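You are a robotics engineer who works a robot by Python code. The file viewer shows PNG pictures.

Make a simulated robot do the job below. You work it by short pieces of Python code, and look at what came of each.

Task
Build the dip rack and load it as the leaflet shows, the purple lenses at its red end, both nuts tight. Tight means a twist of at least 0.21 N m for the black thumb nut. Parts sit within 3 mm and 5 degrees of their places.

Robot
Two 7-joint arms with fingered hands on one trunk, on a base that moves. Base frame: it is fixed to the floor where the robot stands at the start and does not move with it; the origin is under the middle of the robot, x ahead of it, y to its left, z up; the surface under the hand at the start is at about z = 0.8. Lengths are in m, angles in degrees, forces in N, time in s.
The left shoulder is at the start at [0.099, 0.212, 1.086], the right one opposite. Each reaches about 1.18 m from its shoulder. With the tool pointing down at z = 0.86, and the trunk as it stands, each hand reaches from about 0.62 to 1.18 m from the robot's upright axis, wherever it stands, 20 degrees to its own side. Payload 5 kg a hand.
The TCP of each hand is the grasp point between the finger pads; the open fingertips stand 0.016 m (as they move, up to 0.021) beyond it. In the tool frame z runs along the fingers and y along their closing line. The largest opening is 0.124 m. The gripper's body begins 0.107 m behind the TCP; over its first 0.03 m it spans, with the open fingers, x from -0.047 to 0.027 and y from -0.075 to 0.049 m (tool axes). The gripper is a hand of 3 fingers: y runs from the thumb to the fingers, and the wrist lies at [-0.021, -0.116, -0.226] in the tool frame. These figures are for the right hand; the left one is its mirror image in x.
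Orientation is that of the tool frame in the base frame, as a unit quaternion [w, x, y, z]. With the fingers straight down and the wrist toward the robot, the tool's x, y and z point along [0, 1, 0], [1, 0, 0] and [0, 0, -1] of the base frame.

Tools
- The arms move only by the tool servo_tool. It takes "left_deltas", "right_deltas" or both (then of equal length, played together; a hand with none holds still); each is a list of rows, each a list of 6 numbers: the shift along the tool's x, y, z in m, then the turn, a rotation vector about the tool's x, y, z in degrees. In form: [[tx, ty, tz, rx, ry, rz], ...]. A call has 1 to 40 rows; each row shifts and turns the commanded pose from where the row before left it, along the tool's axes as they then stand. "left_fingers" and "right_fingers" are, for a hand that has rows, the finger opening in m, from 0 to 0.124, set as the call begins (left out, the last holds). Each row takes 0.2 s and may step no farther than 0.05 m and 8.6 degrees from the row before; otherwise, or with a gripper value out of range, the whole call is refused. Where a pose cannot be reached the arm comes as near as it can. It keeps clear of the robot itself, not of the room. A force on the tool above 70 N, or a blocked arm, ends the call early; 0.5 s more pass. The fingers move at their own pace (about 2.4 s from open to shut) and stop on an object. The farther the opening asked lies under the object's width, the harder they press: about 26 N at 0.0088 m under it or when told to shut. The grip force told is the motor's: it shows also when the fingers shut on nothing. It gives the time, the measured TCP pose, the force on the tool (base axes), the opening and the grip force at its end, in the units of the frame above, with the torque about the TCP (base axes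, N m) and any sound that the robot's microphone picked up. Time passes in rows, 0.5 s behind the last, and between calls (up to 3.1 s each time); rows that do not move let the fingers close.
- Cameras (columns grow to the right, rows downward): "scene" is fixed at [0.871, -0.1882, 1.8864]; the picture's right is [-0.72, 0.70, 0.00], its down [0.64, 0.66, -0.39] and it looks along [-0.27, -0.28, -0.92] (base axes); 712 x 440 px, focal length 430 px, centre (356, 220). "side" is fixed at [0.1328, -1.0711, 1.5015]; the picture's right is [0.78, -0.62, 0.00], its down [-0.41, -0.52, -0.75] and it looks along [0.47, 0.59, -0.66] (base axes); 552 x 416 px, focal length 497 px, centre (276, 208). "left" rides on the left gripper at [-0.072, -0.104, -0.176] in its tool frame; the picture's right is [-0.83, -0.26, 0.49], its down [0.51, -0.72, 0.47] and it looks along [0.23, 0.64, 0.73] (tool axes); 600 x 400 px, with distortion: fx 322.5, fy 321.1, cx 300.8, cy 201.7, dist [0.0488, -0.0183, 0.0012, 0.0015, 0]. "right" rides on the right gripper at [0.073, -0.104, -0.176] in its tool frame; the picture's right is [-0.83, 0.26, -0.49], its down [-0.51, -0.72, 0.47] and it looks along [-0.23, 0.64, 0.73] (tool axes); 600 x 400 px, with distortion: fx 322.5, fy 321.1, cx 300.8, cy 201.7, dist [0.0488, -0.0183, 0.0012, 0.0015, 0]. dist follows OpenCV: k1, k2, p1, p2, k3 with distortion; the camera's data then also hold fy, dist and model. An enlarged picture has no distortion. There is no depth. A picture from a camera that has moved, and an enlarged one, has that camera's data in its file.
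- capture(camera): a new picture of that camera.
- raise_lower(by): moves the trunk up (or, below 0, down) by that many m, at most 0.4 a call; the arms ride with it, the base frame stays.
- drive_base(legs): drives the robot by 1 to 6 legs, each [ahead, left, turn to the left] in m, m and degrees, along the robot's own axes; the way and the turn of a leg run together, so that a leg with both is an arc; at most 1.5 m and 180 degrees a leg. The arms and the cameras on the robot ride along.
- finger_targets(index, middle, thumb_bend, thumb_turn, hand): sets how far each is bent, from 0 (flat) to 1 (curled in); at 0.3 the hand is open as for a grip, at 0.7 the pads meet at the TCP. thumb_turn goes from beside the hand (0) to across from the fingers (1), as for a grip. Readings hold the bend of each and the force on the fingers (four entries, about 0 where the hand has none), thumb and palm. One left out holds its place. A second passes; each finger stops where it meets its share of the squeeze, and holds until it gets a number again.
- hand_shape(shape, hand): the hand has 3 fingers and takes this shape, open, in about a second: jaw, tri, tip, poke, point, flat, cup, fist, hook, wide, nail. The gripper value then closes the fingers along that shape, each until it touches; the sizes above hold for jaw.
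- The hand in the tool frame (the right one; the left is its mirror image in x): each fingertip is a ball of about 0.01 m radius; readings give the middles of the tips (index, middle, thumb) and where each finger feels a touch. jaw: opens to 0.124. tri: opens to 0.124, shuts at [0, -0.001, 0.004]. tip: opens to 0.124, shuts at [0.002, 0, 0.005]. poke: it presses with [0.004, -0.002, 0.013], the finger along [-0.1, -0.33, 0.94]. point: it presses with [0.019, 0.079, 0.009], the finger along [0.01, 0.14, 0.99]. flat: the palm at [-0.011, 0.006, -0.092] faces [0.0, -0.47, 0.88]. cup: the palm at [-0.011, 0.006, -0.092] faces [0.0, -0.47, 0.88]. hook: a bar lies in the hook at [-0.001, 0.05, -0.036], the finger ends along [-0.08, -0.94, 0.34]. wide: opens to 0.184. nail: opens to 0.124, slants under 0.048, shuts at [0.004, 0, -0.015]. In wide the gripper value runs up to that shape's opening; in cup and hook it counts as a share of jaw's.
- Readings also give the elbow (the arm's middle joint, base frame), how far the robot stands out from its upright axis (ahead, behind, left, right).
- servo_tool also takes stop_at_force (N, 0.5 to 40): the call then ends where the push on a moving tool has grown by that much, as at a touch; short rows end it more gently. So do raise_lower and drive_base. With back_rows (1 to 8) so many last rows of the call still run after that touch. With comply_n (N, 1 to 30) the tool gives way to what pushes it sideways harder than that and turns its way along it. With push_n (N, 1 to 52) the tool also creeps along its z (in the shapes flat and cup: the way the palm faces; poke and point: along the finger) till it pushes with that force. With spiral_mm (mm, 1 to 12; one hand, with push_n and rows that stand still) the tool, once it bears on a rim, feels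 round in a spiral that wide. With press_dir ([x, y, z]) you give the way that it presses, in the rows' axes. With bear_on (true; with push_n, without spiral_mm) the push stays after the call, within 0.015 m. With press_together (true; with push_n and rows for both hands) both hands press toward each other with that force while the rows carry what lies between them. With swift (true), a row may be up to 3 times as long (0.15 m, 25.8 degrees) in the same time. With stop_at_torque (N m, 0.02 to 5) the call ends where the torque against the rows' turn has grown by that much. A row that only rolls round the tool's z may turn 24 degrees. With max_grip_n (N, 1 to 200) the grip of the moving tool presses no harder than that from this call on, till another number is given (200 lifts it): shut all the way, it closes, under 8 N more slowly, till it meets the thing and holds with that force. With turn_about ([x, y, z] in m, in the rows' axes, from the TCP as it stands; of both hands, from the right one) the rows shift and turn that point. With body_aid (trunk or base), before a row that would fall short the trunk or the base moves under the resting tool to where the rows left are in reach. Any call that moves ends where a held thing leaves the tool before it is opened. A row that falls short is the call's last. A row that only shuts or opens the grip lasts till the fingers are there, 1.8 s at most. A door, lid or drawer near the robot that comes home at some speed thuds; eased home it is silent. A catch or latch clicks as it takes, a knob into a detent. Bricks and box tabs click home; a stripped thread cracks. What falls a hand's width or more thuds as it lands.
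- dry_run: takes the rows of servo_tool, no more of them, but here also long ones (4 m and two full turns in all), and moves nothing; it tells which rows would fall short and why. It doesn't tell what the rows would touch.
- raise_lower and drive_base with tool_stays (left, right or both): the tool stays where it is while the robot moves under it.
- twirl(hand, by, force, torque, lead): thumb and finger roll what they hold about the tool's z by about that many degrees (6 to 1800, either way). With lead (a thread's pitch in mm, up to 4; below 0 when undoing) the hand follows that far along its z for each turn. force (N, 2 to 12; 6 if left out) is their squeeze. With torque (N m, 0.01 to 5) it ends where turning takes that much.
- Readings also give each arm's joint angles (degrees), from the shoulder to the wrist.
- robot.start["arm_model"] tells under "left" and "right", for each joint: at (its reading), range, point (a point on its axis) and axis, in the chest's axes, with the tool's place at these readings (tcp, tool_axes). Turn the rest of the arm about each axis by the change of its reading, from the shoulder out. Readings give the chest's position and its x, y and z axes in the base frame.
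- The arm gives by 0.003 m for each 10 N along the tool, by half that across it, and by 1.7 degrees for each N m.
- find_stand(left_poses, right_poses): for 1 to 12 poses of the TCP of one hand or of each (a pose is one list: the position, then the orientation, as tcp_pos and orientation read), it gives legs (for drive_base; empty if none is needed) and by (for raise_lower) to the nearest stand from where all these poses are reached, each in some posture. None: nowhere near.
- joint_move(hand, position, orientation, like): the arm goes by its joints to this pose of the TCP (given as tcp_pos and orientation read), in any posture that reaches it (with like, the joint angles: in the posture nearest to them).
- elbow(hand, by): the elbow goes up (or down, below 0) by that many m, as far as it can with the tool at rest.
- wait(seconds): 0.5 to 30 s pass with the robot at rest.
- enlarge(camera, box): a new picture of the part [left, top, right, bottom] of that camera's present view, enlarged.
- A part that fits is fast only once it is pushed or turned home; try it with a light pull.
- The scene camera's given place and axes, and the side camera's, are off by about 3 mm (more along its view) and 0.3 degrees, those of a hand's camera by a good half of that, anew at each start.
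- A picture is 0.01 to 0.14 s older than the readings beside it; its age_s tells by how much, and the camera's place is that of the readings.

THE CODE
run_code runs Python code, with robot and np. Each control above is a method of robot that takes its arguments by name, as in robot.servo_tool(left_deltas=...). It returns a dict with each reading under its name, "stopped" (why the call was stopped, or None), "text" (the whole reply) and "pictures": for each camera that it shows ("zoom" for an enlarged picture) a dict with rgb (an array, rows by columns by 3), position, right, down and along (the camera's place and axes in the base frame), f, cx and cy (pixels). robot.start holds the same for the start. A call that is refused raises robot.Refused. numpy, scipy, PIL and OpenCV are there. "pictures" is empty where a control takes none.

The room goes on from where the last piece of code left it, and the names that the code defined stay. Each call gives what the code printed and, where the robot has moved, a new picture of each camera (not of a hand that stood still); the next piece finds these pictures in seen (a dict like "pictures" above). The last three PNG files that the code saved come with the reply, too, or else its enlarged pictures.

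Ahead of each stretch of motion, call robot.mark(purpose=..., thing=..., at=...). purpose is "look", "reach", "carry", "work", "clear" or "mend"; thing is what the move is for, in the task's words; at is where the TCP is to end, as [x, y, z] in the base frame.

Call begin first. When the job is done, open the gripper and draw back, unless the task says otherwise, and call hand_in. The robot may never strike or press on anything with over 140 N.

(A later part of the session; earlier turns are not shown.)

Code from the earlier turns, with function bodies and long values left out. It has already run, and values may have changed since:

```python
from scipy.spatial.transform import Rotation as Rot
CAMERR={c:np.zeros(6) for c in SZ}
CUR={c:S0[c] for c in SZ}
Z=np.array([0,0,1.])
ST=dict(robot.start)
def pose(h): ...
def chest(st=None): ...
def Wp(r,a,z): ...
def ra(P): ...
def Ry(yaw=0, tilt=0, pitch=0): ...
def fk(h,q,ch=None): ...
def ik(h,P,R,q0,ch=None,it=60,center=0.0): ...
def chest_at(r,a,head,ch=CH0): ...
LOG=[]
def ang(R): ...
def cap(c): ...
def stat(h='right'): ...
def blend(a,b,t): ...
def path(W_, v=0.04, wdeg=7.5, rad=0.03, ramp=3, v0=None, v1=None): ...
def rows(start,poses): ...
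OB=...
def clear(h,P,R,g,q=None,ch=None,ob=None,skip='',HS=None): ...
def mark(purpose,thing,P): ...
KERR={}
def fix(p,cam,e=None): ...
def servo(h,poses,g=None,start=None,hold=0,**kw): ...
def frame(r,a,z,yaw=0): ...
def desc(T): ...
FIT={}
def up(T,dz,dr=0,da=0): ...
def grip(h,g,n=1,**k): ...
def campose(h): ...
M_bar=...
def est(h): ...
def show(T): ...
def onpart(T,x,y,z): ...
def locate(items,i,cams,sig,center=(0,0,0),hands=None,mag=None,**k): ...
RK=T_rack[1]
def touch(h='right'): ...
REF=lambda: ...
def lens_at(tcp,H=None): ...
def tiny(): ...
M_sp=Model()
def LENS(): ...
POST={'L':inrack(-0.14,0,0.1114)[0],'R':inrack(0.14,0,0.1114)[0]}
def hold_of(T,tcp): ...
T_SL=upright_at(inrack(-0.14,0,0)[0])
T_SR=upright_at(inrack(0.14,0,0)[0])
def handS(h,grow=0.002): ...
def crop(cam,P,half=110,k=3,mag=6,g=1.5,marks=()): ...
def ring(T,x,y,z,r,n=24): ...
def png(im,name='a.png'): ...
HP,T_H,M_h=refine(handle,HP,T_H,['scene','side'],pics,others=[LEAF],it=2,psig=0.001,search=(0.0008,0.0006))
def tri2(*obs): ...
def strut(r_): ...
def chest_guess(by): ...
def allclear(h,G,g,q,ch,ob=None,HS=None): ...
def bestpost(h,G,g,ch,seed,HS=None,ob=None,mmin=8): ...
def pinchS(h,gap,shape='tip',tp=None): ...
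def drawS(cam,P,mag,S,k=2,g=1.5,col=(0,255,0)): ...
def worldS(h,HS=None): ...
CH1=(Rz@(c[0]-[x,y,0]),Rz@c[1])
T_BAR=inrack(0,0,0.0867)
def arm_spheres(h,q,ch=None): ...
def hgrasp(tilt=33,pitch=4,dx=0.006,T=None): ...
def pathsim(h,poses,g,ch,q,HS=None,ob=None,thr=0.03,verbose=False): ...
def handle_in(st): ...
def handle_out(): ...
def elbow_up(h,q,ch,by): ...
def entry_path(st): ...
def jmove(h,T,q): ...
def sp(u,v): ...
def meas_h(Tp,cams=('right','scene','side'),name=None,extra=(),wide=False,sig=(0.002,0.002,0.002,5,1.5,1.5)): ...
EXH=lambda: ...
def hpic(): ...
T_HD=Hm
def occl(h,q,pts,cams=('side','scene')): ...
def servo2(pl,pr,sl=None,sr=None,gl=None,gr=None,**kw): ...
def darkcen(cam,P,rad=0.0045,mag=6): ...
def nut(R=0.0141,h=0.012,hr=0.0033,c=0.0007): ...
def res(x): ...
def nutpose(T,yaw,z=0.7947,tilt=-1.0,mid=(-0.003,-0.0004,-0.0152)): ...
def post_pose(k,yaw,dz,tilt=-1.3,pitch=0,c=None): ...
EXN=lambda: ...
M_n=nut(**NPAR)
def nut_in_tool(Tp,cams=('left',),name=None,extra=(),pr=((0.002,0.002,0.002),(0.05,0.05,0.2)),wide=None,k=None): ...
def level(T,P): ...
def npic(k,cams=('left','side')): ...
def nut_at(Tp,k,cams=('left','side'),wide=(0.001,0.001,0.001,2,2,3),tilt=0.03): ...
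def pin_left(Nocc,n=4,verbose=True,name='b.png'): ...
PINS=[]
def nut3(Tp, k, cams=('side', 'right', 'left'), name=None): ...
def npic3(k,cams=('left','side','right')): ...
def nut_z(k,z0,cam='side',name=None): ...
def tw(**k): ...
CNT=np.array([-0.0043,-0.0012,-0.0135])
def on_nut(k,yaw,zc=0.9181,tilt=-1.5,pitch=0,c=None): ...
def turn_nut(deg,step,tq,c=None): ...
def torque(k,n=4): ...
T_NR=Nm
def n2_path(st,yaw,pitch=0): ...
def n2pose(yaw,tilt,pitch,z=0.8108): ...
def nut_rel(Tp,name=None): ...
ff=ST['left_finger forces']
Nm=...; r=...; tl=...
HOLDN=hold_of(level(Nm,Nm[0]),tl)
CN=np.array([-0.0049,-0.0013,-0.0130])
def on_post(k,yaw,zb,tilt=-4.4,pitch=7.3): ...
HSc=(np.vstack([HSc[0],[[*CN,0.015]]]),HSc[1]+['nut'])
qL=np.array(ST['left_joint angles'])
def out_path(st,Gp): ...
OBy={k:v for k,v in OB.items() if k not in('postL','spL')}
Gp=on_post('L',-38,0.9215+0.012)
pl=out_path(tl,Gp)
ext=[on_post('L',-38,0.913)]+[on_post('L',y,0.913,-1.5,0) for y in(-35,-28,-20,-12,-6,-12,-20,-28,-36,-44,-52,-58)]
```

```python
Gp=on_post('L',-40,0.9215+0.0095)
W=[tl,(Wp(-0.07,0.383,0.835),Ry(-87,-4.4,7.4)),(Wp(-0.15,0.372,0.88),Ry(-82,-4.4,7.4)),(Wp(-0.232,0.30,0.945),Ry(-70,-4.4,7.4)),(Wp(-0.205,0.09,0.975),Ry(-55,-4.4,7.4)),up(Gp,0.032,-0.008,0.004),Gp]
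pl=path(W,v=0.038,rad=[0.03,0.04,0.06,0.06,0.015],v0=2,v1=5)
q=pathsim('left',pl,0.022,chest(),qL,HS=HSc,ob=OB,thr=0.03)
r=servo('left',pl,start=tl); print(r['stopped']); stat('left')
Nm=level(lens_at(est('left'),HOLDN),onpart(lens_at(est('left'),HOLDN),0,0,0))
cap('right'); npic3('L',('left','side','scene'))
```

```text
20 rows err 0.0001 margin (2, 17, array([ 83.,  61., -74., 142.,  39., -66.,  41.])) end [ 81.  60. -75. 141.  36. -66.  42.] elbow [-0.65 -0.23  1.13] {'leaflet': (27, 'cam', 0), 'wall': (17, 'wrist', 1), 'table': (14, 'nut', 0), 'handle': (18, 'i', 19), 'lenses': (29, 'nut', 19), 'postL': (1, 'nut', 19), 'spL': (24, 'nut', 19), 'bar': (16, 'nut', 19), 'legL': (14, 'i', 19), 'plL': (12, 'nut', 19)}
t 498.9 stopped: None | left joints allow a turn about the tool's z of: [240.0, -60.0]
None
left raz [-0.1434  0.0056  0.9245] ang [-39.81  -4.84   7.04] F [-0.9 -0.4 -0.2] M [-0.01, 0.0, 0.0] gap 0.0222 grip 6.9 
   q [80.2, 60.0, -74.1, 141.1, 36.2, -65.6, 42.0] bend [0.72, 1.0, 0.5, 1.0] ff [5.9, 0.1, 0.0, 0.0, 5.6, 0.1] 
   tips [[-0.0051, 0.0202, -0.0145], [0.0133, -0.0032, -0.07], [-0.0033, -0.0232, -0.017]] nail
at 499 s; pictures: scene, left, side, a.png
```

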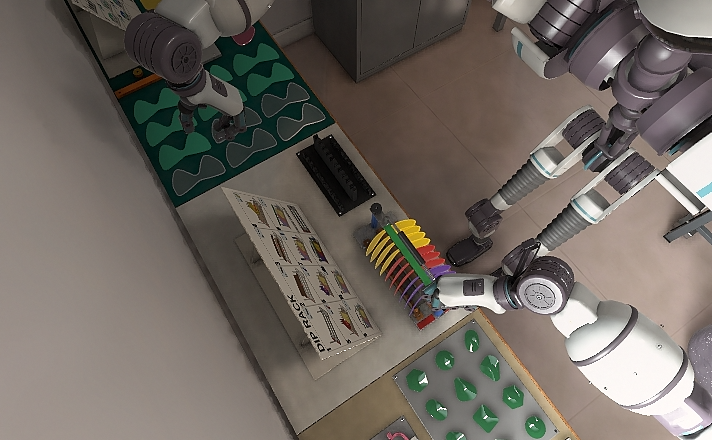

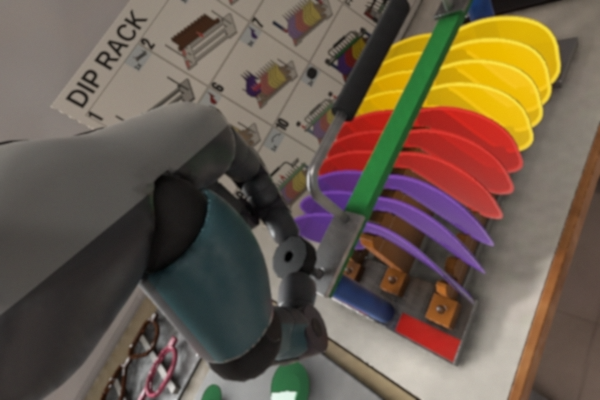

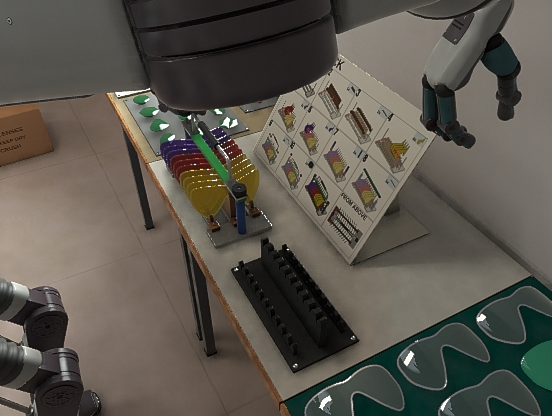

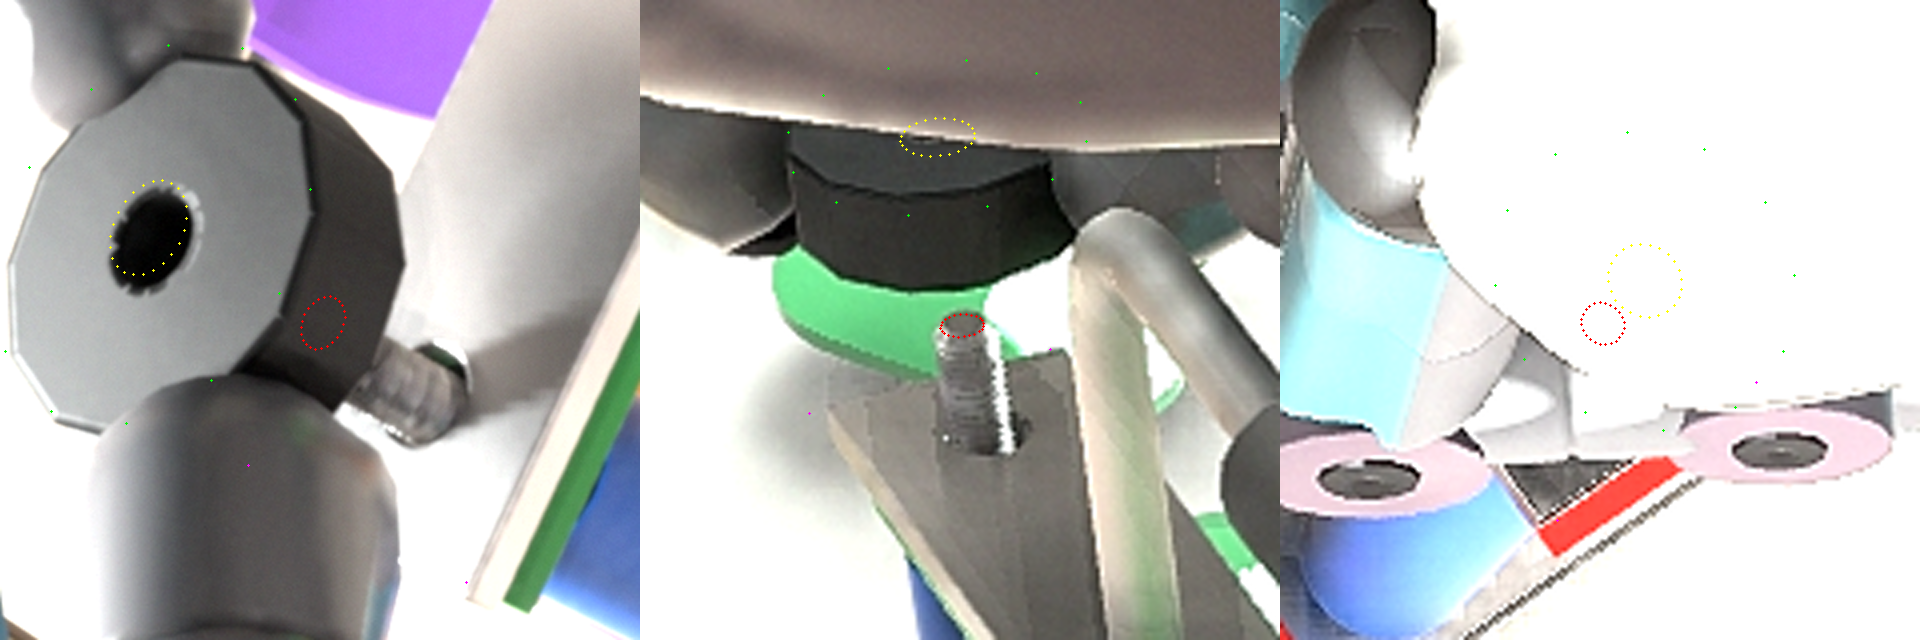

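```python
EXN=lambda: REF()+LENS()+[(M_sp,T_SL,None),(M_sp,T_SR,None),(M_bar,T_BAR,None),(M_h,T_HD,None),(M_n,T_NR,'occ')]
def nut_at(Tp,k,cams=('left','side'),wide=(0.001,0.001,0.001,1.5,1.5,3),tilt=0.03,name=None):
    t,d=pin_left(Tp); C0=CAMERR['left'].copy(); KK=dict(KERR); KERR.clear(); CAMERR['left']=C0+d
    try:
        hands=[handS('left',0.0)]; items=[(M_n,Tp,((0.003,0.003,0.003),(tilt,tilt,0.3))),(M_h,T_HD,'occ')]
        T=locate(items,0,list(cams),list(wide),center=(0,0,0.005),mag={'left':6},name=name,quiet=True,hands=hands,camfree=False)[0]
        n={c:(sum(len(m[2]) for m in FIT['meas'] if m[0]==c),round(float(np.median(np.abs(np.concatenate([r for m,r in zip(FIT['meas'],FIT['rs']) if m[0]==c])))*0.25),2)) for c in set(m[0] for m in FIT['meas'])}
    finally: CAMERR['left']=C0; KERR.update(KK)
    print(desc(T),n,'| in tool',((onpart(T,0,0,0.0052)-t[0])@t[1]*1000).round(1),'\n   disc bottom from post tip',((ra(T[0])-ra(POST[k]))*1000).round(2)); return T,t
Nm,tl=nut_at(up(Nm,0.001,0,-0.001),'L',wide=(0.0015,0.0015,0.0015,1.5,1.5,4),name='a.png'); print(PINS[-1])
```

```text
left cam [-0.55 -2.08 -1.81] [ 0.23 -0.53  0.13] res 0.22 raz [-142.8    3.4  926.8] ang [-39.86  -5.06   7.55]
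coarse raz [-138.94   -1.45  932.42] mm  yaw 55.53 pitch -2.00 roll -3.27
raz [-138.99   -2.03  932.74] mm  yaw 56.43 pitch -1.64 roll -2.25 {'side': (47, 0.26), 'left': (58, 0.17)} | in tool [ -4.7  -0.9 -12. ] 
   disc bottom from post tip [ 0.8  -0.87 11.24]
[ 0.0033  0.0002 -0.0014  0.0016 -0.0088 -0.0025]
at 499 s; pictures: b.png, a.png
```

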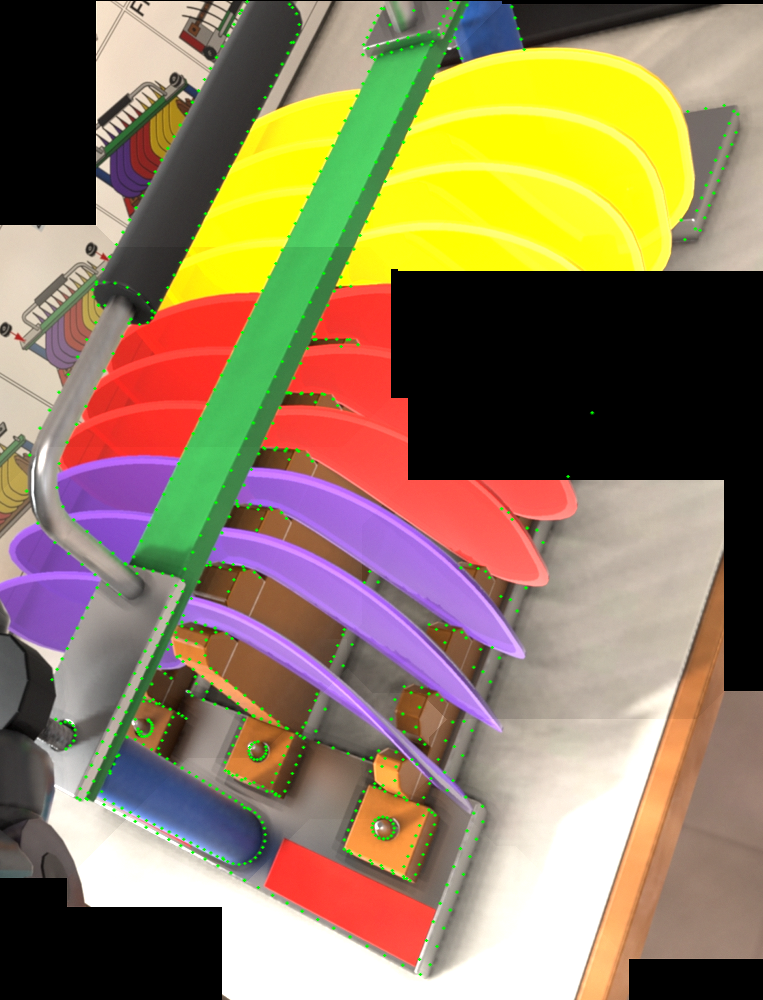

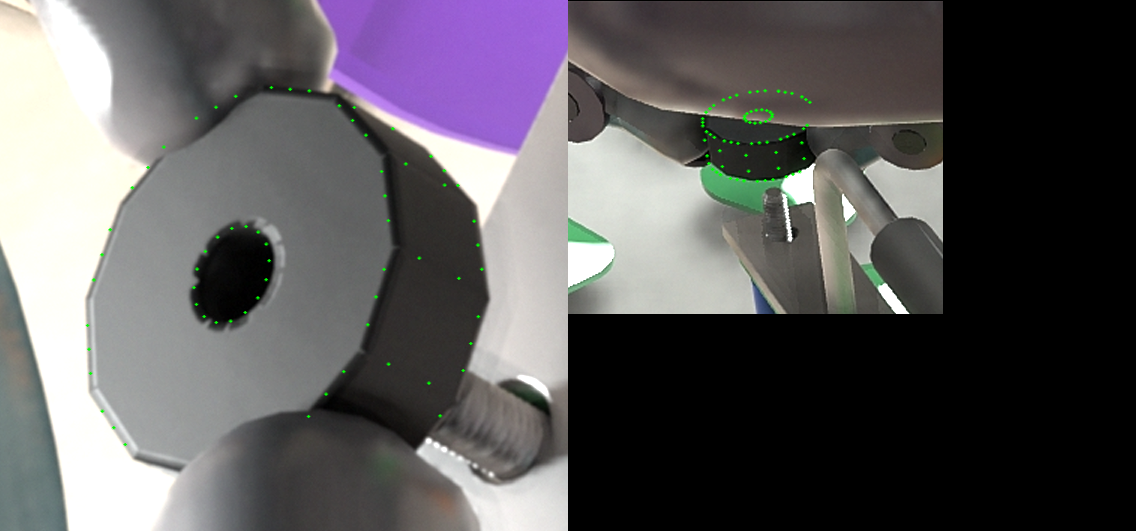

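```python
sf=fix(CUR['side'],'side'); e=sf['position']
def elbow_occ():
    # a sphere on the side camera's ray that hides all above the elbow's lower edge
    Pedge=POST['L']+Z*0.0215; d=(Pedge-e)/np.linalg.norm(Pedge-e); upv=Z-d*(Z@d); upv/=np.linalg.norm(upv); Rr=0.08
    return ('right',np.array([[*(e+d*0.33+upv*Rr),Rr]]))
def nut_at(Tp,k,cams=('left','side'),wide=(0.001,0.001,0.001,1.0,1.0,3),tilt=0.03,name=None,pin=True):
    global _pin
    if pin: _pin=pin_left(Tp,name=None)
    t,d=_pin; C0=CAMERR['left'].copy(); KK=dict(KERR); KERR.clear(); CAMERR['left']=C0+d
    try:
        hands=[handS('left',-0.002),elbow_occ()]; items=[(M_n,Tp,((0.003,0.003,0.003),(tilt,tilt,0.3))),(M_h,T_HD,'occ')]
        T=locate(items,0,list(cams),list(wide),center=(0,0,0.005),mag={'left':6},name=name,quiet=True,hands=hands,camfree=False)[0]
        n={c:(sum(len(m[2]) for m in FIT['meas'] if m[0]==c),round(float(np.median(np.abs(np.concatenate([r for m,r in zip(FIT['meas'],FIT['rs']) if m[0]==c])))*0.25),2)) for c in set(m[0] for m in FIT['meas'])}
    finally: CAMERR['left']=C0; KERR.update(KK)
    print(desc(T),n,'| in tool',((onpart(T,0,0,0.0052)-t[0])@t[1]*1000).round(1),'\n   disc bottom from post tip',((ra(T[0])-ra(POST[k]))*1000).round(2)); return T,t
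Na,tl=nut_at(level(Nm,Nm[0]),'L',cams=('left',),name=None)
Nm,tl=nut_at(level(Nm,Nm[0]),'L',name='b.png',pin=False); npic3('L',('left','side'))
```

```text
left cam [-0.49 -2.05 -1.67] [ 0.2  -0.46  0.09] res 0.22 raz [-142.8    3.4  926.6] ang [-39.84  -5.02   7.48]
coarse raz [-139.62   -1.37  931.98] mm  yaw 58.46 pitch 0.83 roll 0.62
raz [-139.38   -2.63  933.06] mm  yaw 54.91 pitch 0.04 roll -0.64 {'left': (64, 0.15)} | in tool [ -4.9  -1.4 -12.5] 
   disc bottom from post tip [ 0.42 -1.46 11.56]
coarse raz [-139.23   -2.08  932.76] mm  yaw 58.44 pitch -0.53 roll -2.04
raz [-139.13   -2.28  932.86] mm  yaw 56.88 pitch -1.01 roll -1.75 {'side': (37, 0.19), 'left': (63, 0.14)} | in tool [ -4.8  -1.1 -12.3] 
   disc bottom from post tip [ 0.67 -1.12 11.36]
at 499 s; pictures: b.png, a.png
```

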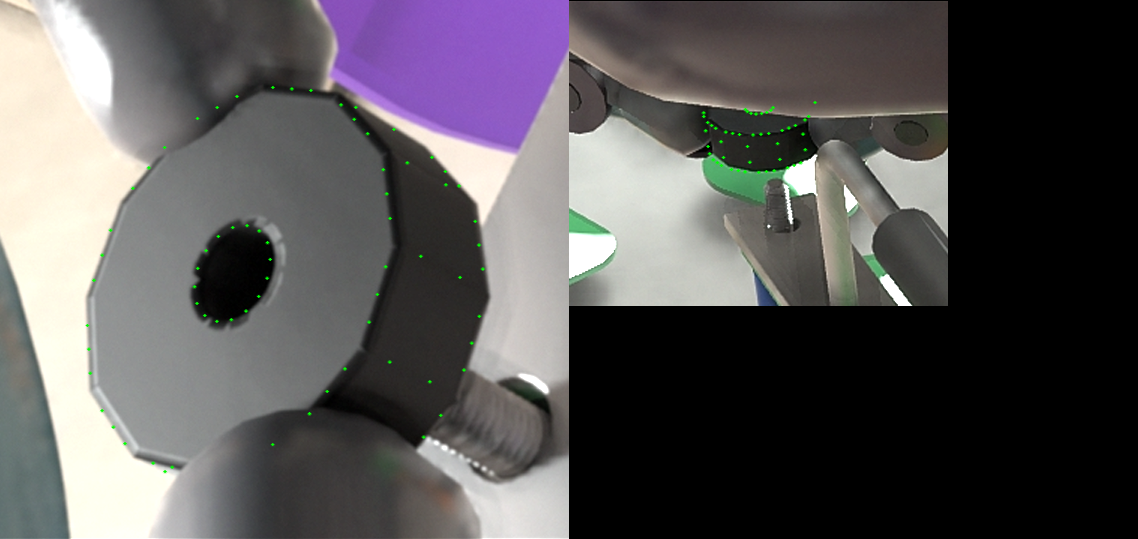

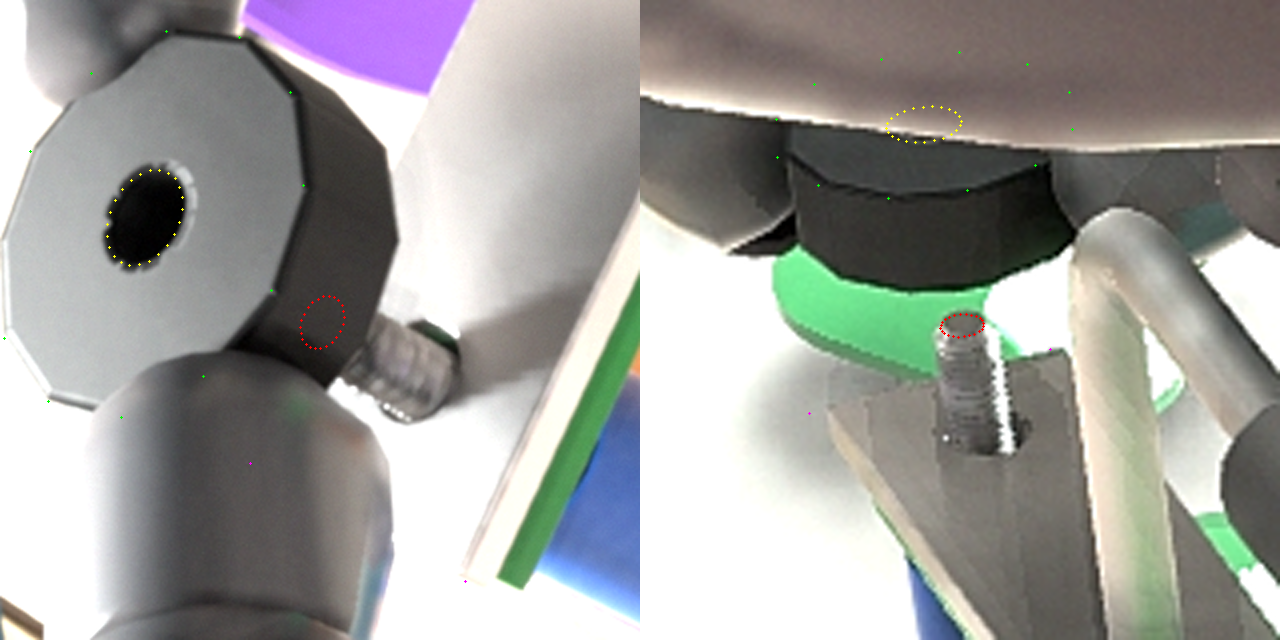

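```python
import inspect
stat('left'); print(desc(Nm), (ra(Nm[0])-ra(POST['L']))*1000)
p0=pose('left')
tg=up(p0,-0.0064,-0.0006,0.0008)
mark('carry','left thumb nut',tg[0]-Z*0.0097)
servo('left',[blend(p0,tg,t) for t in (0.35,0.7,1.0)],start=p0,hold=1)
stat('left')
N1=(Nm[0]+(tg[0]-p0[0]),Nm[1])
Nm,tl=nut_at(N1,'L',name='a.png'); npic3('L',('left','side'))
```

```text
left raz [-0.1434  0.0056  0.9245] ang [-39.81  -4.84   7.04] F [-0.9 -0.4 -0.2] M [-0.01, 0.0, 0.0] gap 0.0222 grip 6.9 
   q [80.2, 60.0, -74.1, 141.1, 36.2, -65.6, 42.0] bend [0.72, 1.0, 0.5, 1.0] ff [5.9, 0.1, 0.0, 0.0, 5.6, 0.1] 
   tips [[-0.0051, 0.0202, -0.0145], [0.0133, -0.0032, -0.07], [-0.0033, -0.0232, -0.017]] nail
raz [-139.13   -2.28  932.86] mm  yaw 56.88 pitch -1.01 roll -1.75 [ 0.6659 -1.1156 11.3565]
t 499.8 stopped: None | left joints allow a turn about the tool's z of: [240.0, -60.0]
left raz [-0.1424  0.0049  0.9187] ang [-39.9   -4.52   7.16] F [-0.4 -0.3 -0.6] M [0.02, -0.03, 0.04] gap 0.0222 grip 6.2 
   q [79.6, 59.9, -74.3, 140.8, 35.4, -65.2, 41.9] bend [0.72, 1.0, 0.5, 1.0] ff [5.8, 0.0, 0.0, 0.0, 5.6, 0.1] 
   tips [[-0.0051, 0.0202, -0.0145], [0.0133, -0.0032, -0.07], [-0.0033, -0.0232, -0.017]] nail
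left cam [ 0.39 -0.05 -2.56] [ 0.03 -0.32 -0.11] res 0.20 raz [-142.9    3.5  920. ] ang [-39.79  -4.81   7.35]
coarse raz [-138.95   -1.2   925.49] mm  yaw 53.04 pitch -2.76 roll -3.22
raz [-139.02   -1.62  925.86] mm  yaw 53.52 pitch -2.41 roll -2.57 {'side': (65, 0.36), 'left': (60, 0.18)} | in tool [ -4.6  -0.7 -11.8] 
   disc bottom from post tip [ 0.78 -0.45  4.36]
at 500 s; pictures: scene, left, side, a.png
```

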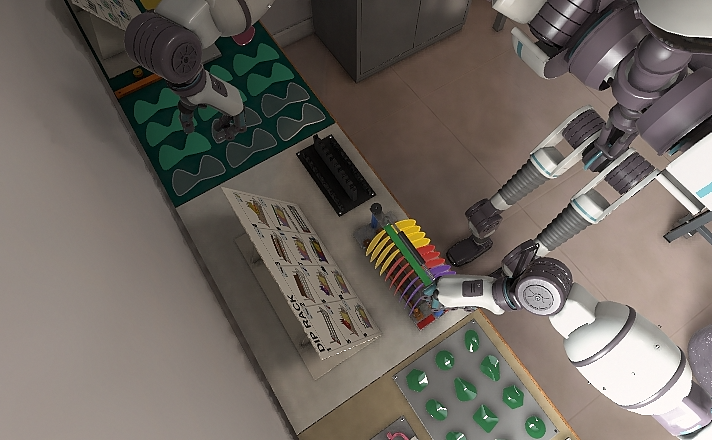

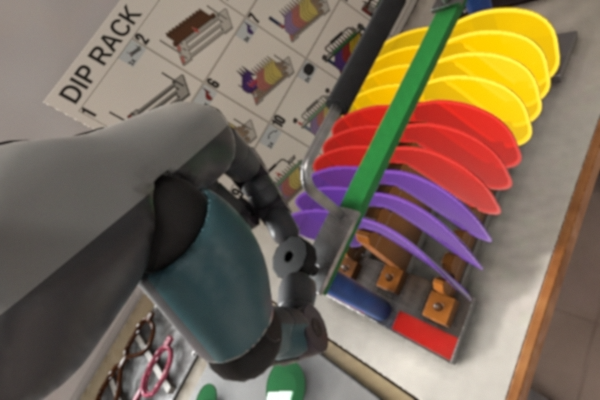

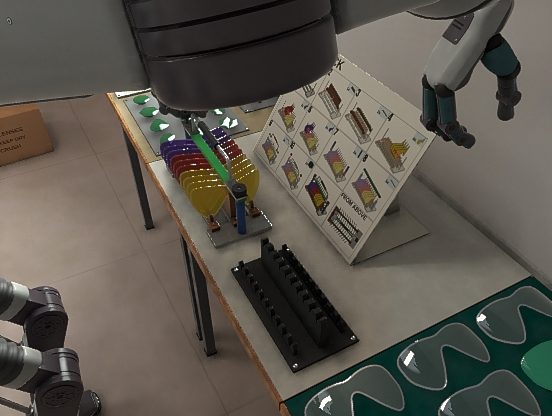

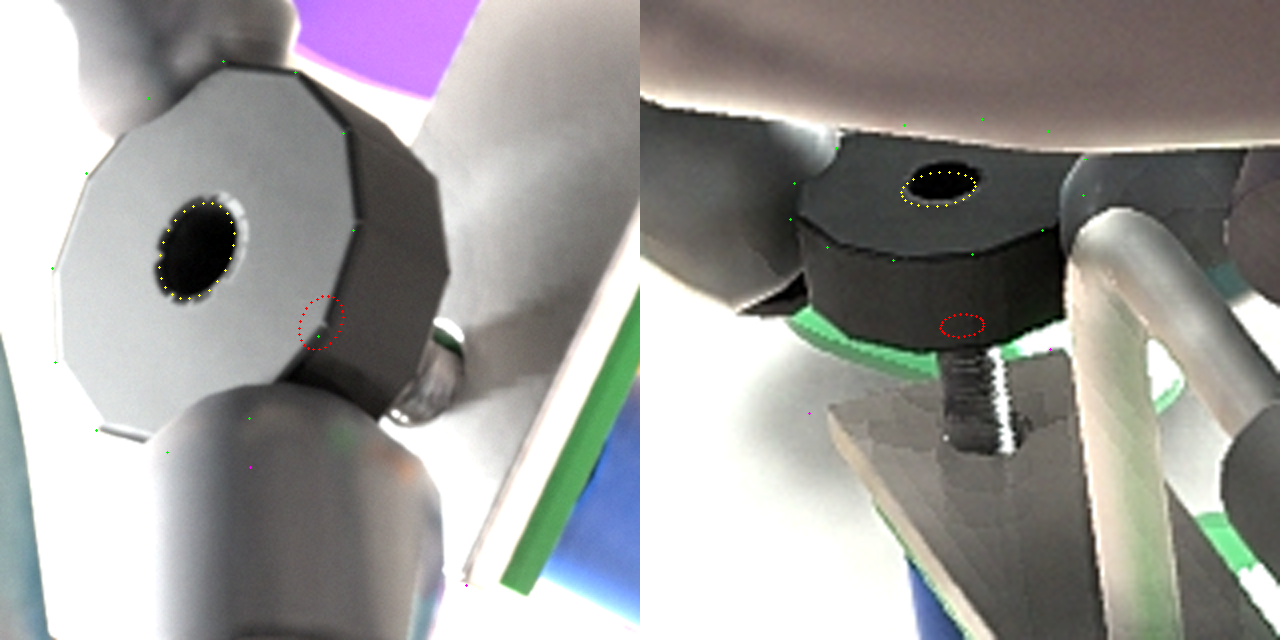

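```python
P=POST['L']; ax=np.array([P+Z*z for z in np.arange(-0.0125,0.0165,0.001)])
TP=(P,RK)
ims=[]
mk=[(ax,(255,0,0)),(ring(TP,0,0,-0.0125,0.004),(0,255,255)),(ring(TP,0,0,0.0148,0.0034),(255,255,0)),(ring(TP,0,0,0.0148,0.0139,48),(0,255,0))]
ims.append(crop('side',P,half=80,k=4,g=2.2,marks=mk))
ims.append(crop('left',P,half=160,k=2,g=2.2,marks=mk,mag=4.5))
png(np.hstack(ims))
```

```text
at 500 s; pictures: a.png
```

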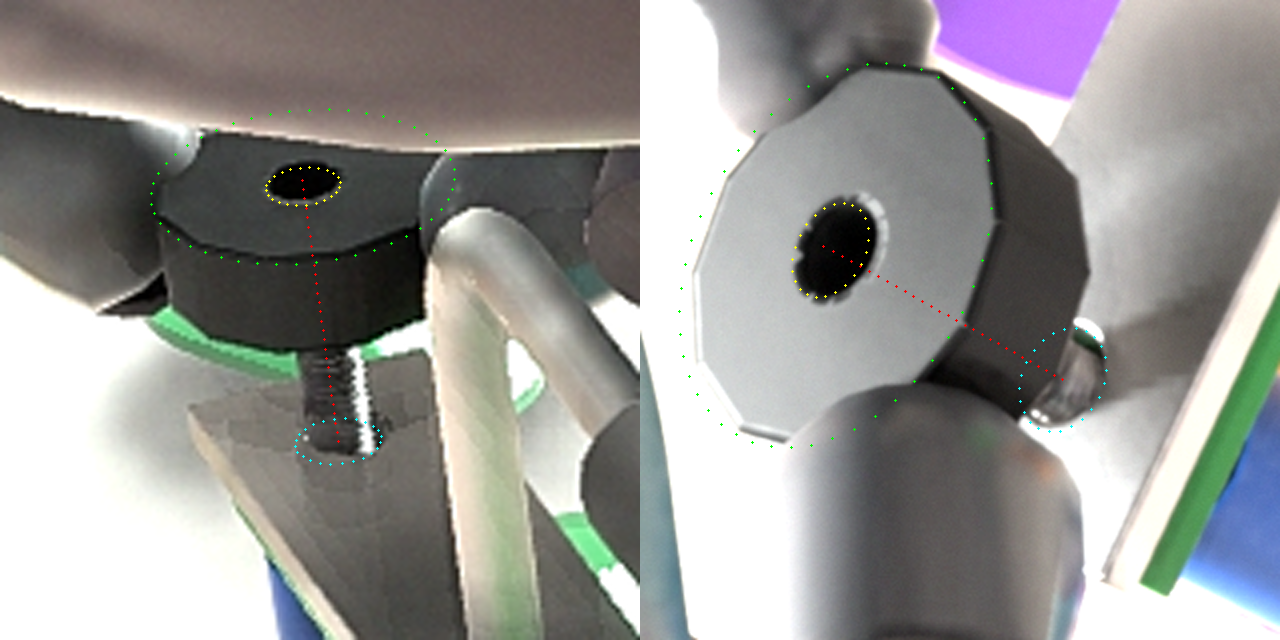

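```python
p0=pose('left')
tg=[up(p0,-0.0015*k,-0.0003,0.0004) for k in range(1,9)]
mark('work','left thumb nut',tg[-3][0])
r=servo('left',tg,start=p0,stop_at_force=2.5); print(r['stopped']); stat('left')
dz=pose('left')[0]-p0[0]; print(dz*1000)
N1=(Nm[0]+dz,Nm[1])
Nm,tl=nut_at(N1,'L',name='a.png'); npic3('L',('left','side'))
```

```text
t 501.8 stopped: stopped in row 7 (left hand): the force on the tool changed by as much as was asked; the commanded pose now lies on the row's line, as far along as the tool got | left joints allow a turn about the tool's z of: [240.0, -60.0] ; stopped in row 7 (left hand): the force on the tool changed by as much as was asked; the commanded pose now lies on the row's line, as far along as the tool got
stopped in row 7 (left hand): the force on the tool changed by as much as was asked; the commanded pose now lies on the row's line, as far along as the tool got
left raz [-0.1436  0.005   0.9094] ang [-40.06  -4.72   7.09] F [-0.7  0.1 -0.7] M [0.0, 0.04, -0.01] gap 0.0219 grip 7.3 
   q [78.7, 59.9, -74.6, 140.2, 34.3, -64.5, 41.8] bend [0.73, 1.0, 0.5, 1.0] ff [5.6, 0.1, 0.1, 0.0, 6.3, 0.0] 
   tips [[-0.0049, 0.0188, -0.0145], [0.0131, -0.0017, -0.0708], [-0.0039, -0.0241, -0.0165]] nail
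[ 0.3  1.2 -9.3]
left cam [-0.11 -1.41  0.83] [ 0.67 -0.63  0.17] res 0.17 raz [-143.2    5.3  909.9] ang [-40.19  -5.3    7.49]
coarse raz [-139.98   -1.4   916.75] mm  yaw 52.48 pitch -1.39 roll -1.07
raz [-139.9    -2.33  917.18] mm  yaw 52.53 pitch -0.24 roll -1.22 {'side': (47, 0.28), 'left': (64, 0.11)} | in tool [ -5.6  -2.5 -13.6] 
   disc bottom from post tip [-0.1  -1.16 -4.32]
at 502 s; pictures: scene, left, side, a.png
```

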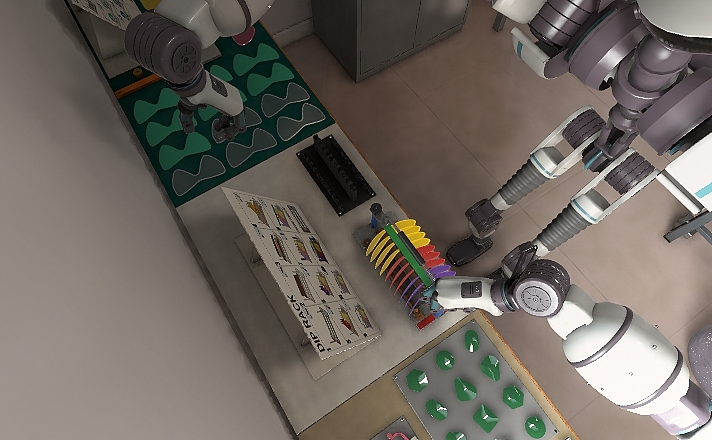

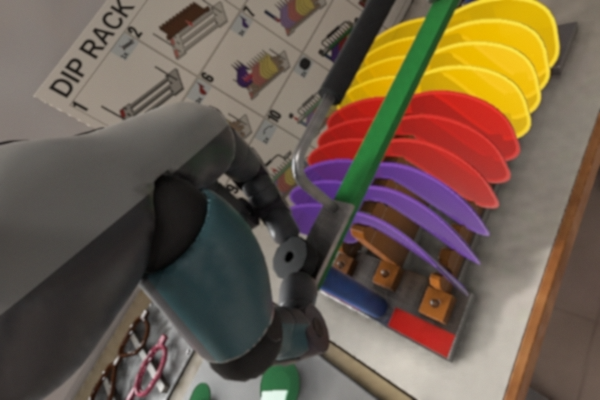

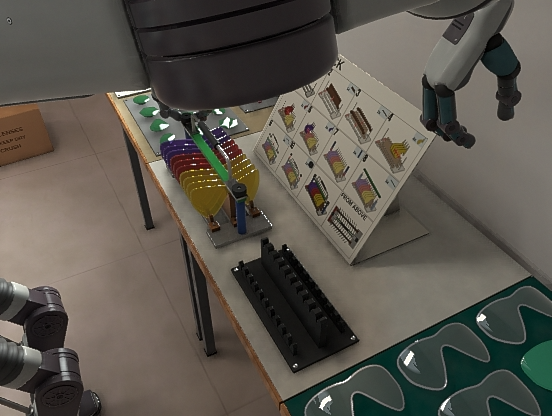

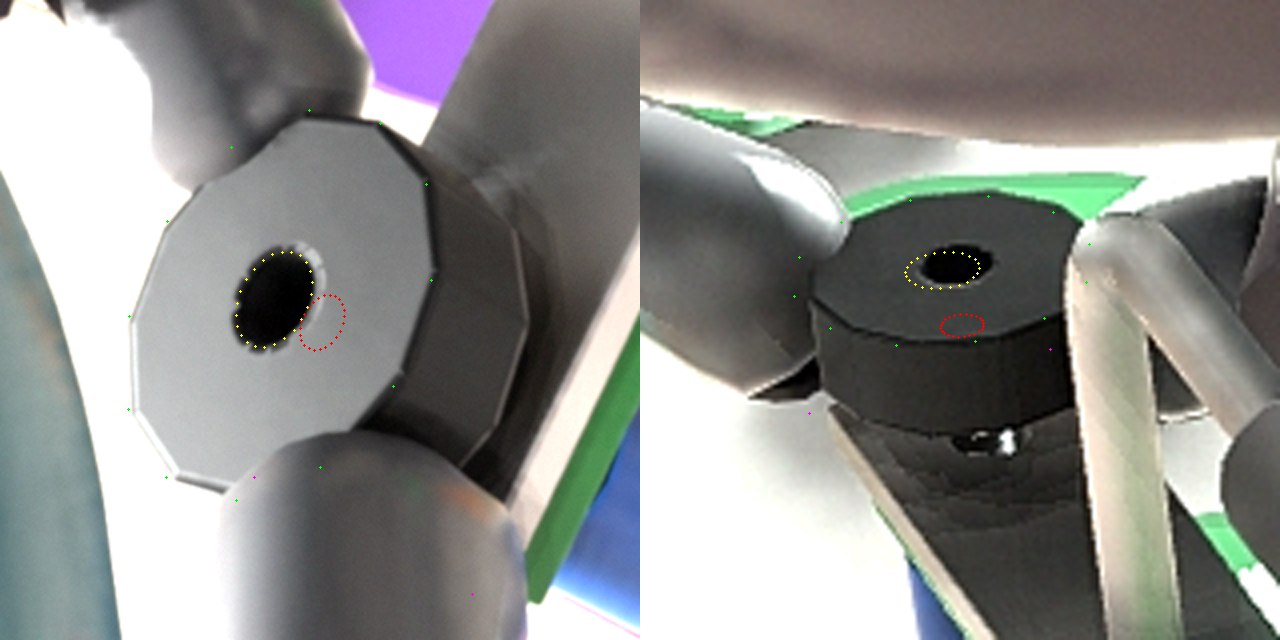

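```python
for r in LOG[-32:]:
    if 'left_tcp_pos' in r:
        q=r['left_orientation']; R=Rot.from_quat([q[1],q[2],q[3],q[0]]).as_matrix()
        print(r.get('time'),(ra(np.array(r['left_tcp_pos']))*1000).round(1),ang(R).round(1),r.get('left_finger_gap'),r.get('left_finger_force'),r.get('left_bend'),str(r.get('stopped'))[:90])
```

```text
None [-101.8  380.3  823.1] [-76.7  -1.3  -0. ] 0.0212 6.7 [0.72, 1.0, 0.5, 1.0] None
None [136.5   0.  923.9] [-10.2  -1.5  -0.2] 0.0216 6.6 [0.73, 1.0, 0.5, 1.0] None
None [133.1   1.6 917.4] [-10.1  -2.2   1.4] 0.0216 6.9 [0.73, 1.0, 0.5, 1.0] None
None [138.    2.5 909.7] [-10.1  -2.1   1.5] 0.0213 6.8 [0.73, 1.0, 0.5, 1.0] stopped in row 7 (left hand): the force on the tool changed by as much as was asked; the c
None [137.6   2.7 909.6] [-10.1  -2.2   1.4] 0.0296 0.1 [0.71, 0.95, 0.5, 1.0] None
None [135.5   1.3 905.3] [-10.1  -2.2   1.4] 0.0293 0.0 [0.71, 0.92, 0.5, 1.0] None
None [135.8   5.1 905.4] [-34.   -1.6   2.9] 0.0298 0.1 [0.71, 0.93, 0.5, 1.0] the twist at the wrist rose to the torque asked for
None [135.1   1.4 903.7] [ 5.6 -1.3  0.1] 0.0344 0.0 [0.7, 0.93, 0.5, 1.0] None
None [135.2   1.4 903.4] [ 5.5 -1.2  0.1] 0.0197 20.0 [0.73, 0.98, 0.5, 1.0] None
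None [137.6   2.8 903.2] [-26.8  -1.3   0.3] 0.0191 20.0 [0.73, 1.0, 0.5, 1.0] stopped in row 18 (left hand): the torque grew by the amount asked; the commanded pose is 
None [137.6   2.8 903.2] [-26.8  -1.3   0.3] 0.0191 20.6 [0.73, 1.0, 0.5, 1.0] None
None [137.6   2.8 903.2] [-26.9  -1.3   0.4] 0.0191 19.9 [0.73, 1.0, 0.5, 1.0] None
None [137.6   2.8 903.2] [-26.9  -1.3   0.4] 0.0191 20.0 [0.73, 1.0, 0.5, 1.0] None
None [137.6   2.7 903.2] [-26.9  -1.3   0.4] 0.0191 19.9 [0.73, 1.0, 0.5, 1.0] None
None [138.1   2.1 903.1] [-35.1  -1.1   0.7] 0.019 20.5 [0.73, 1.0, 0.5, 1.0] None
None [138.1   2.1 903.1] [-35.1  -1.2   0.5] 0.019 20.4 [0.73, 1.0, 0.5, 1.0] None
None [138.1   2.1 903.1] [-35.1  -1.2   0.5] 0.019 20.5 [0.73, 1.0, 0.5, 1.0] None
None [138.1   2.1 903.1] [-35.1  -1.2   0.5] 0.019 19.6 [0.73, 1.0, 0.5, 1.0] None
None [138.1   2.1 903.1] [-35.1  -1.2   0.5] 0.019 19.9 [0.73, 1.0, 0.5, 1.0] None
None [138.    3.  903.9] [-47.   -1.6   0.2] 0.019 19.9 [0.73, 1.0, 0.5, 1.0] None
None [138.    3.1 903.9] [-47.   -1.5   0.2] 0.0186 19.6 [0.73, 1.0, 0.5, 1.0] None
None [138.    3.1 903.9] [-47.   -1.5   0.2] 0.0186 19.8 [0.73, 1.0, 0.5, 1.0] None
None [138.    3.1 903.9] [-47.   -1.5   0.2] 0.0186 20.2 [0.73, 1.0, 0.5, 1.0] None
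None [138.    3.1 903.9] [-47.   -1.5   0.2] 0.0186 20.1 [0.73, 1.0, 0.5, 1.0] None
None [138.1   3.  903.9] [-47.5  -1.4   0.2] 0.0425 0.1 [0.68, 0.93, 0.47, 1.0] None
None [ -7.4 385.9 818. ] [-86.8  -4.3   7.4] 0.0408 0.1 [0.68, 0.93, 0.5, 1.0] None
None [ -6.5 378.9 796.4] [-87.4  -4.3   7.6] 0.0406 0.1 [0.68, 0.93, 0.5, 1.0] stopped in row 6 (left hand): the force on the tool changed by as much as was asked; the c
None [ -8.  379.6 795.6] [-87.4  -4.3   7.6] 0.0222 6.6 [0.72, 1.0, 0.5, 1.0] None
None [-16.4 381.  812.6] [-87.4  -4.4   7.6] 0.022 6.3 [0.72, 1.0, 0.5, 1.0] None
None [-143.4    5.6  924.5] [-39.8  -4.8   7. ] 0.0222 6.9 [0.72, 1.0, 0.5, 1.0] None
None [-142.4    4.9  918.7] [-39.9  -4.5   7.2] 0.0222 6.2 [0.72, 1.0, 0.5, 1.0] None
None [-143.6    5.   909.4] [-40.1  -4.7   7.1] 0.0219 7.3 [0.73, 1.0, 0.5, 1.0] stopped in row 7 (left hand): the force on the tool changed by as much as was asked; the c
at 502 s; pictures: none, as the robot has not moved
```

```python
p0=pose('left')
for yaw in (-8,-12,-16):
    t1=on_nut('L',yaw,0.9224); t2=on_nut('L',yaw,0.9178); t3=on_nut('L',-56,0.9178)
    ps=path([p0,t1],wdeg=6,ramp=1)+[t2]+path([t2,t3],wdeg=6,ramp=0)
    print(yaw,show(t1))
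    pathsim('left',ps,0.03,chest(),np.array(ST['left_joint angles']),HS=pinchS('left',0.032,'nail'),ob=OB,thr=0.012)
    print(robot.dry_run(left_deltas=rows(p0,ps))['text'][:300])
print(ra(p0[0]+p0[1]@CNT)*1000, ra(campose('left')[0]+campose('left')[1]@CNT)*1000)
```

```text
-8 raz [-143.8    1.   908.9] ang [-8.  -1.5  0. ]
   17 rows err 0.0000 margin (2, 2, array([ 77.,  58., -73., 142.,  30., -74.,  55.])) end [ 83.  62. -75. 134.  59. -53.  17.] elbow [-0.66 -0.23  1.14] {'handle': (9, 'i', 16), 'lenses': (9, 'i', 16), 'postL': (11, 't', 16), 'bar': (6, 'i', 16), 'legL': (7, 'i', 16), 'plL': (1, 'i', 16)}
every row is in reach
left fingertips at the last pose, as now bent (base frame): [[0.582, -0.216, 0.921], [0.59, -0.189, 0.976], [0.566, -0.176, 0.921]]
-12 raz [-143.7    1.2  908.9] ang [-12.   -1.5   0. ]
   15 rows err 0.0000 margin (2, 3, array([ 76.,  56., -72., 142.,  30., -78.,  61.])) end [ 83.  62. -76. 134.  59. -53.  17.] elbow [-0.66 -0.23  1.14] {'handle': (9, 'i', 14), 'lenses': (9, 'i', 14), 'postL': (11, 't', 14), 'bar': (6, 'i', 14), 'legL': (7, 'i', 14), 'plL': (1, 'i', 14)}
every row is in reach
left fingertips at the last pose, as now bent (base frame): [[0.582, -0.216, 0.921], [0.59, -0.189, 0.976], [0.566, -0.176, 0.921]]
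-16 raz [-143.5    1.5  908.9] ang [-16.   -1.5  -0. ]
   14 rows err 0.0000 margin (3, 6, array([ 75.,  56., -72., 141.,  30., -80.,  65.])) end [ 83.  62. -76. 134.  59. -53.  17.] elbow [-0.66 -0.23  1.14] {'handle': (9, 'i', 13), 'lenses': (9, 'i', 13), 'postL': (11, 't', 13), 'bar': (6, 'i', 13), 'legL': (7, 'i', 13), 'plL': (1, 'i', 13)}
every row is in reach
left fingertips at the last pose, as now bent (base frame): [[0.582, -0.216, 0.921], [0.59, -0.188, 0.976], [0.566, -0.176, 0.921]]
[-140.5486   -0.5819  922.1238] [-141.4554   -1.1287  922.4264]
at 502 s; pictures: scene, side
```

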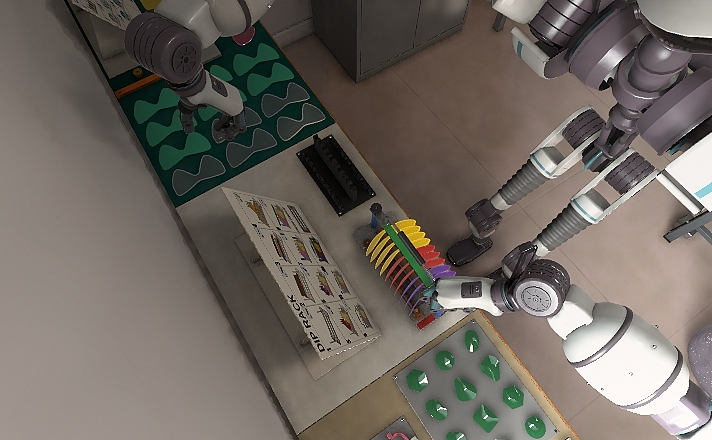

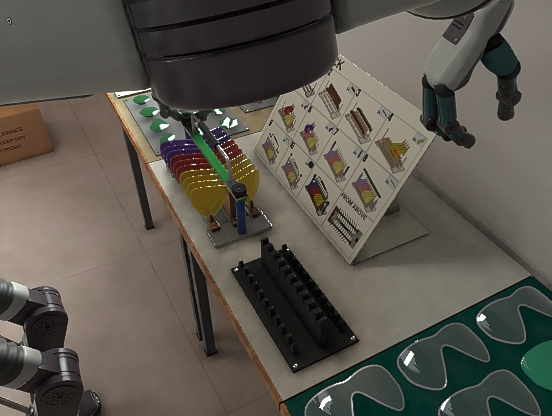

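```python
p0=pose('left'); t1=on_nut('L',-11,0.9226)
mark('work','left thumb nut',t1[0])
# turn about the nut's middle
c0=p0[0]+p0[1]@CNT; c1=t1[0]+t1[1]@CNT; ps=[]
for s in (0.03,0.15,0.35,0.57,0.78,0.93,1.0):
    R=blend(p0,t1,s)[1]; ps.append((c0+(c1-c0)*s-R@CNT,R))
r=servo('left',ps,g=0.031,start=p0); stat('left'); touch('left')
print(ra(pose('left')[0]+pose('left')[1]@CNT)*1000, ra(campose('left')[0]+campose('left')[1]@CNT)*1000)
l=ra(POST['L']); Nm=frame(l[0],l[1],0.9172,52)
Nm,tl=nut_at(Nm,'L',name='a.png'); npic3('L',('left','side'))
```

```text
t 503.6 stopped: None | left joints allow a turn about the tool's z of: [250.0, -80.0]
left raz [-0.143   0.003   0.9092] ang [-10.95  -1.11   0.21] F [ 0.3 -0.5  0. ] M [-0.01, 0.01, 0.02] gap 0.031 grip 0.0 
   q [74.9, 53.4, -70.6, 141.2, 29.4, -85.6, 69.3] bend [0.71, 0.93, 0.5, 1.0] ff [0.1, 0.0, 0.0, 0.1, 0.1, 0.1] 
   tips [[-0.004, 0.0252, -0.0141], [0.0132, -0.0047, -0.0573], [-0.0032, -0.0267, -0.0161]] nail
   touch None mean None
[-138.9592    0.6929  922.658 ] [-139.5252    1.2947  923.6633]
left cam [ 1.08  0.8  -1.32] [ 0.65 -0.44 -0.14] res 0.20 raz [-143.1    1.7  910.2] ang [-10.88  -1.73   0.31]
coarse raz [-139.88   -1.6   917.27] mm  yaw 59.39 pitch 0.56 roll -1.87
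raz [-139.9    -1.64  917.13] mm  yaw 59.26 pitch 0.50 roll -1.85 {'side': (64, 0.28), 'left': (63, 0.2)} | in tool [ -3.5  -2.2 -12.2] 
   disc bottom from post tip [-0.1  -0.47 -4.37]
at 504 s; pictures: scene, left, side, a.png
```

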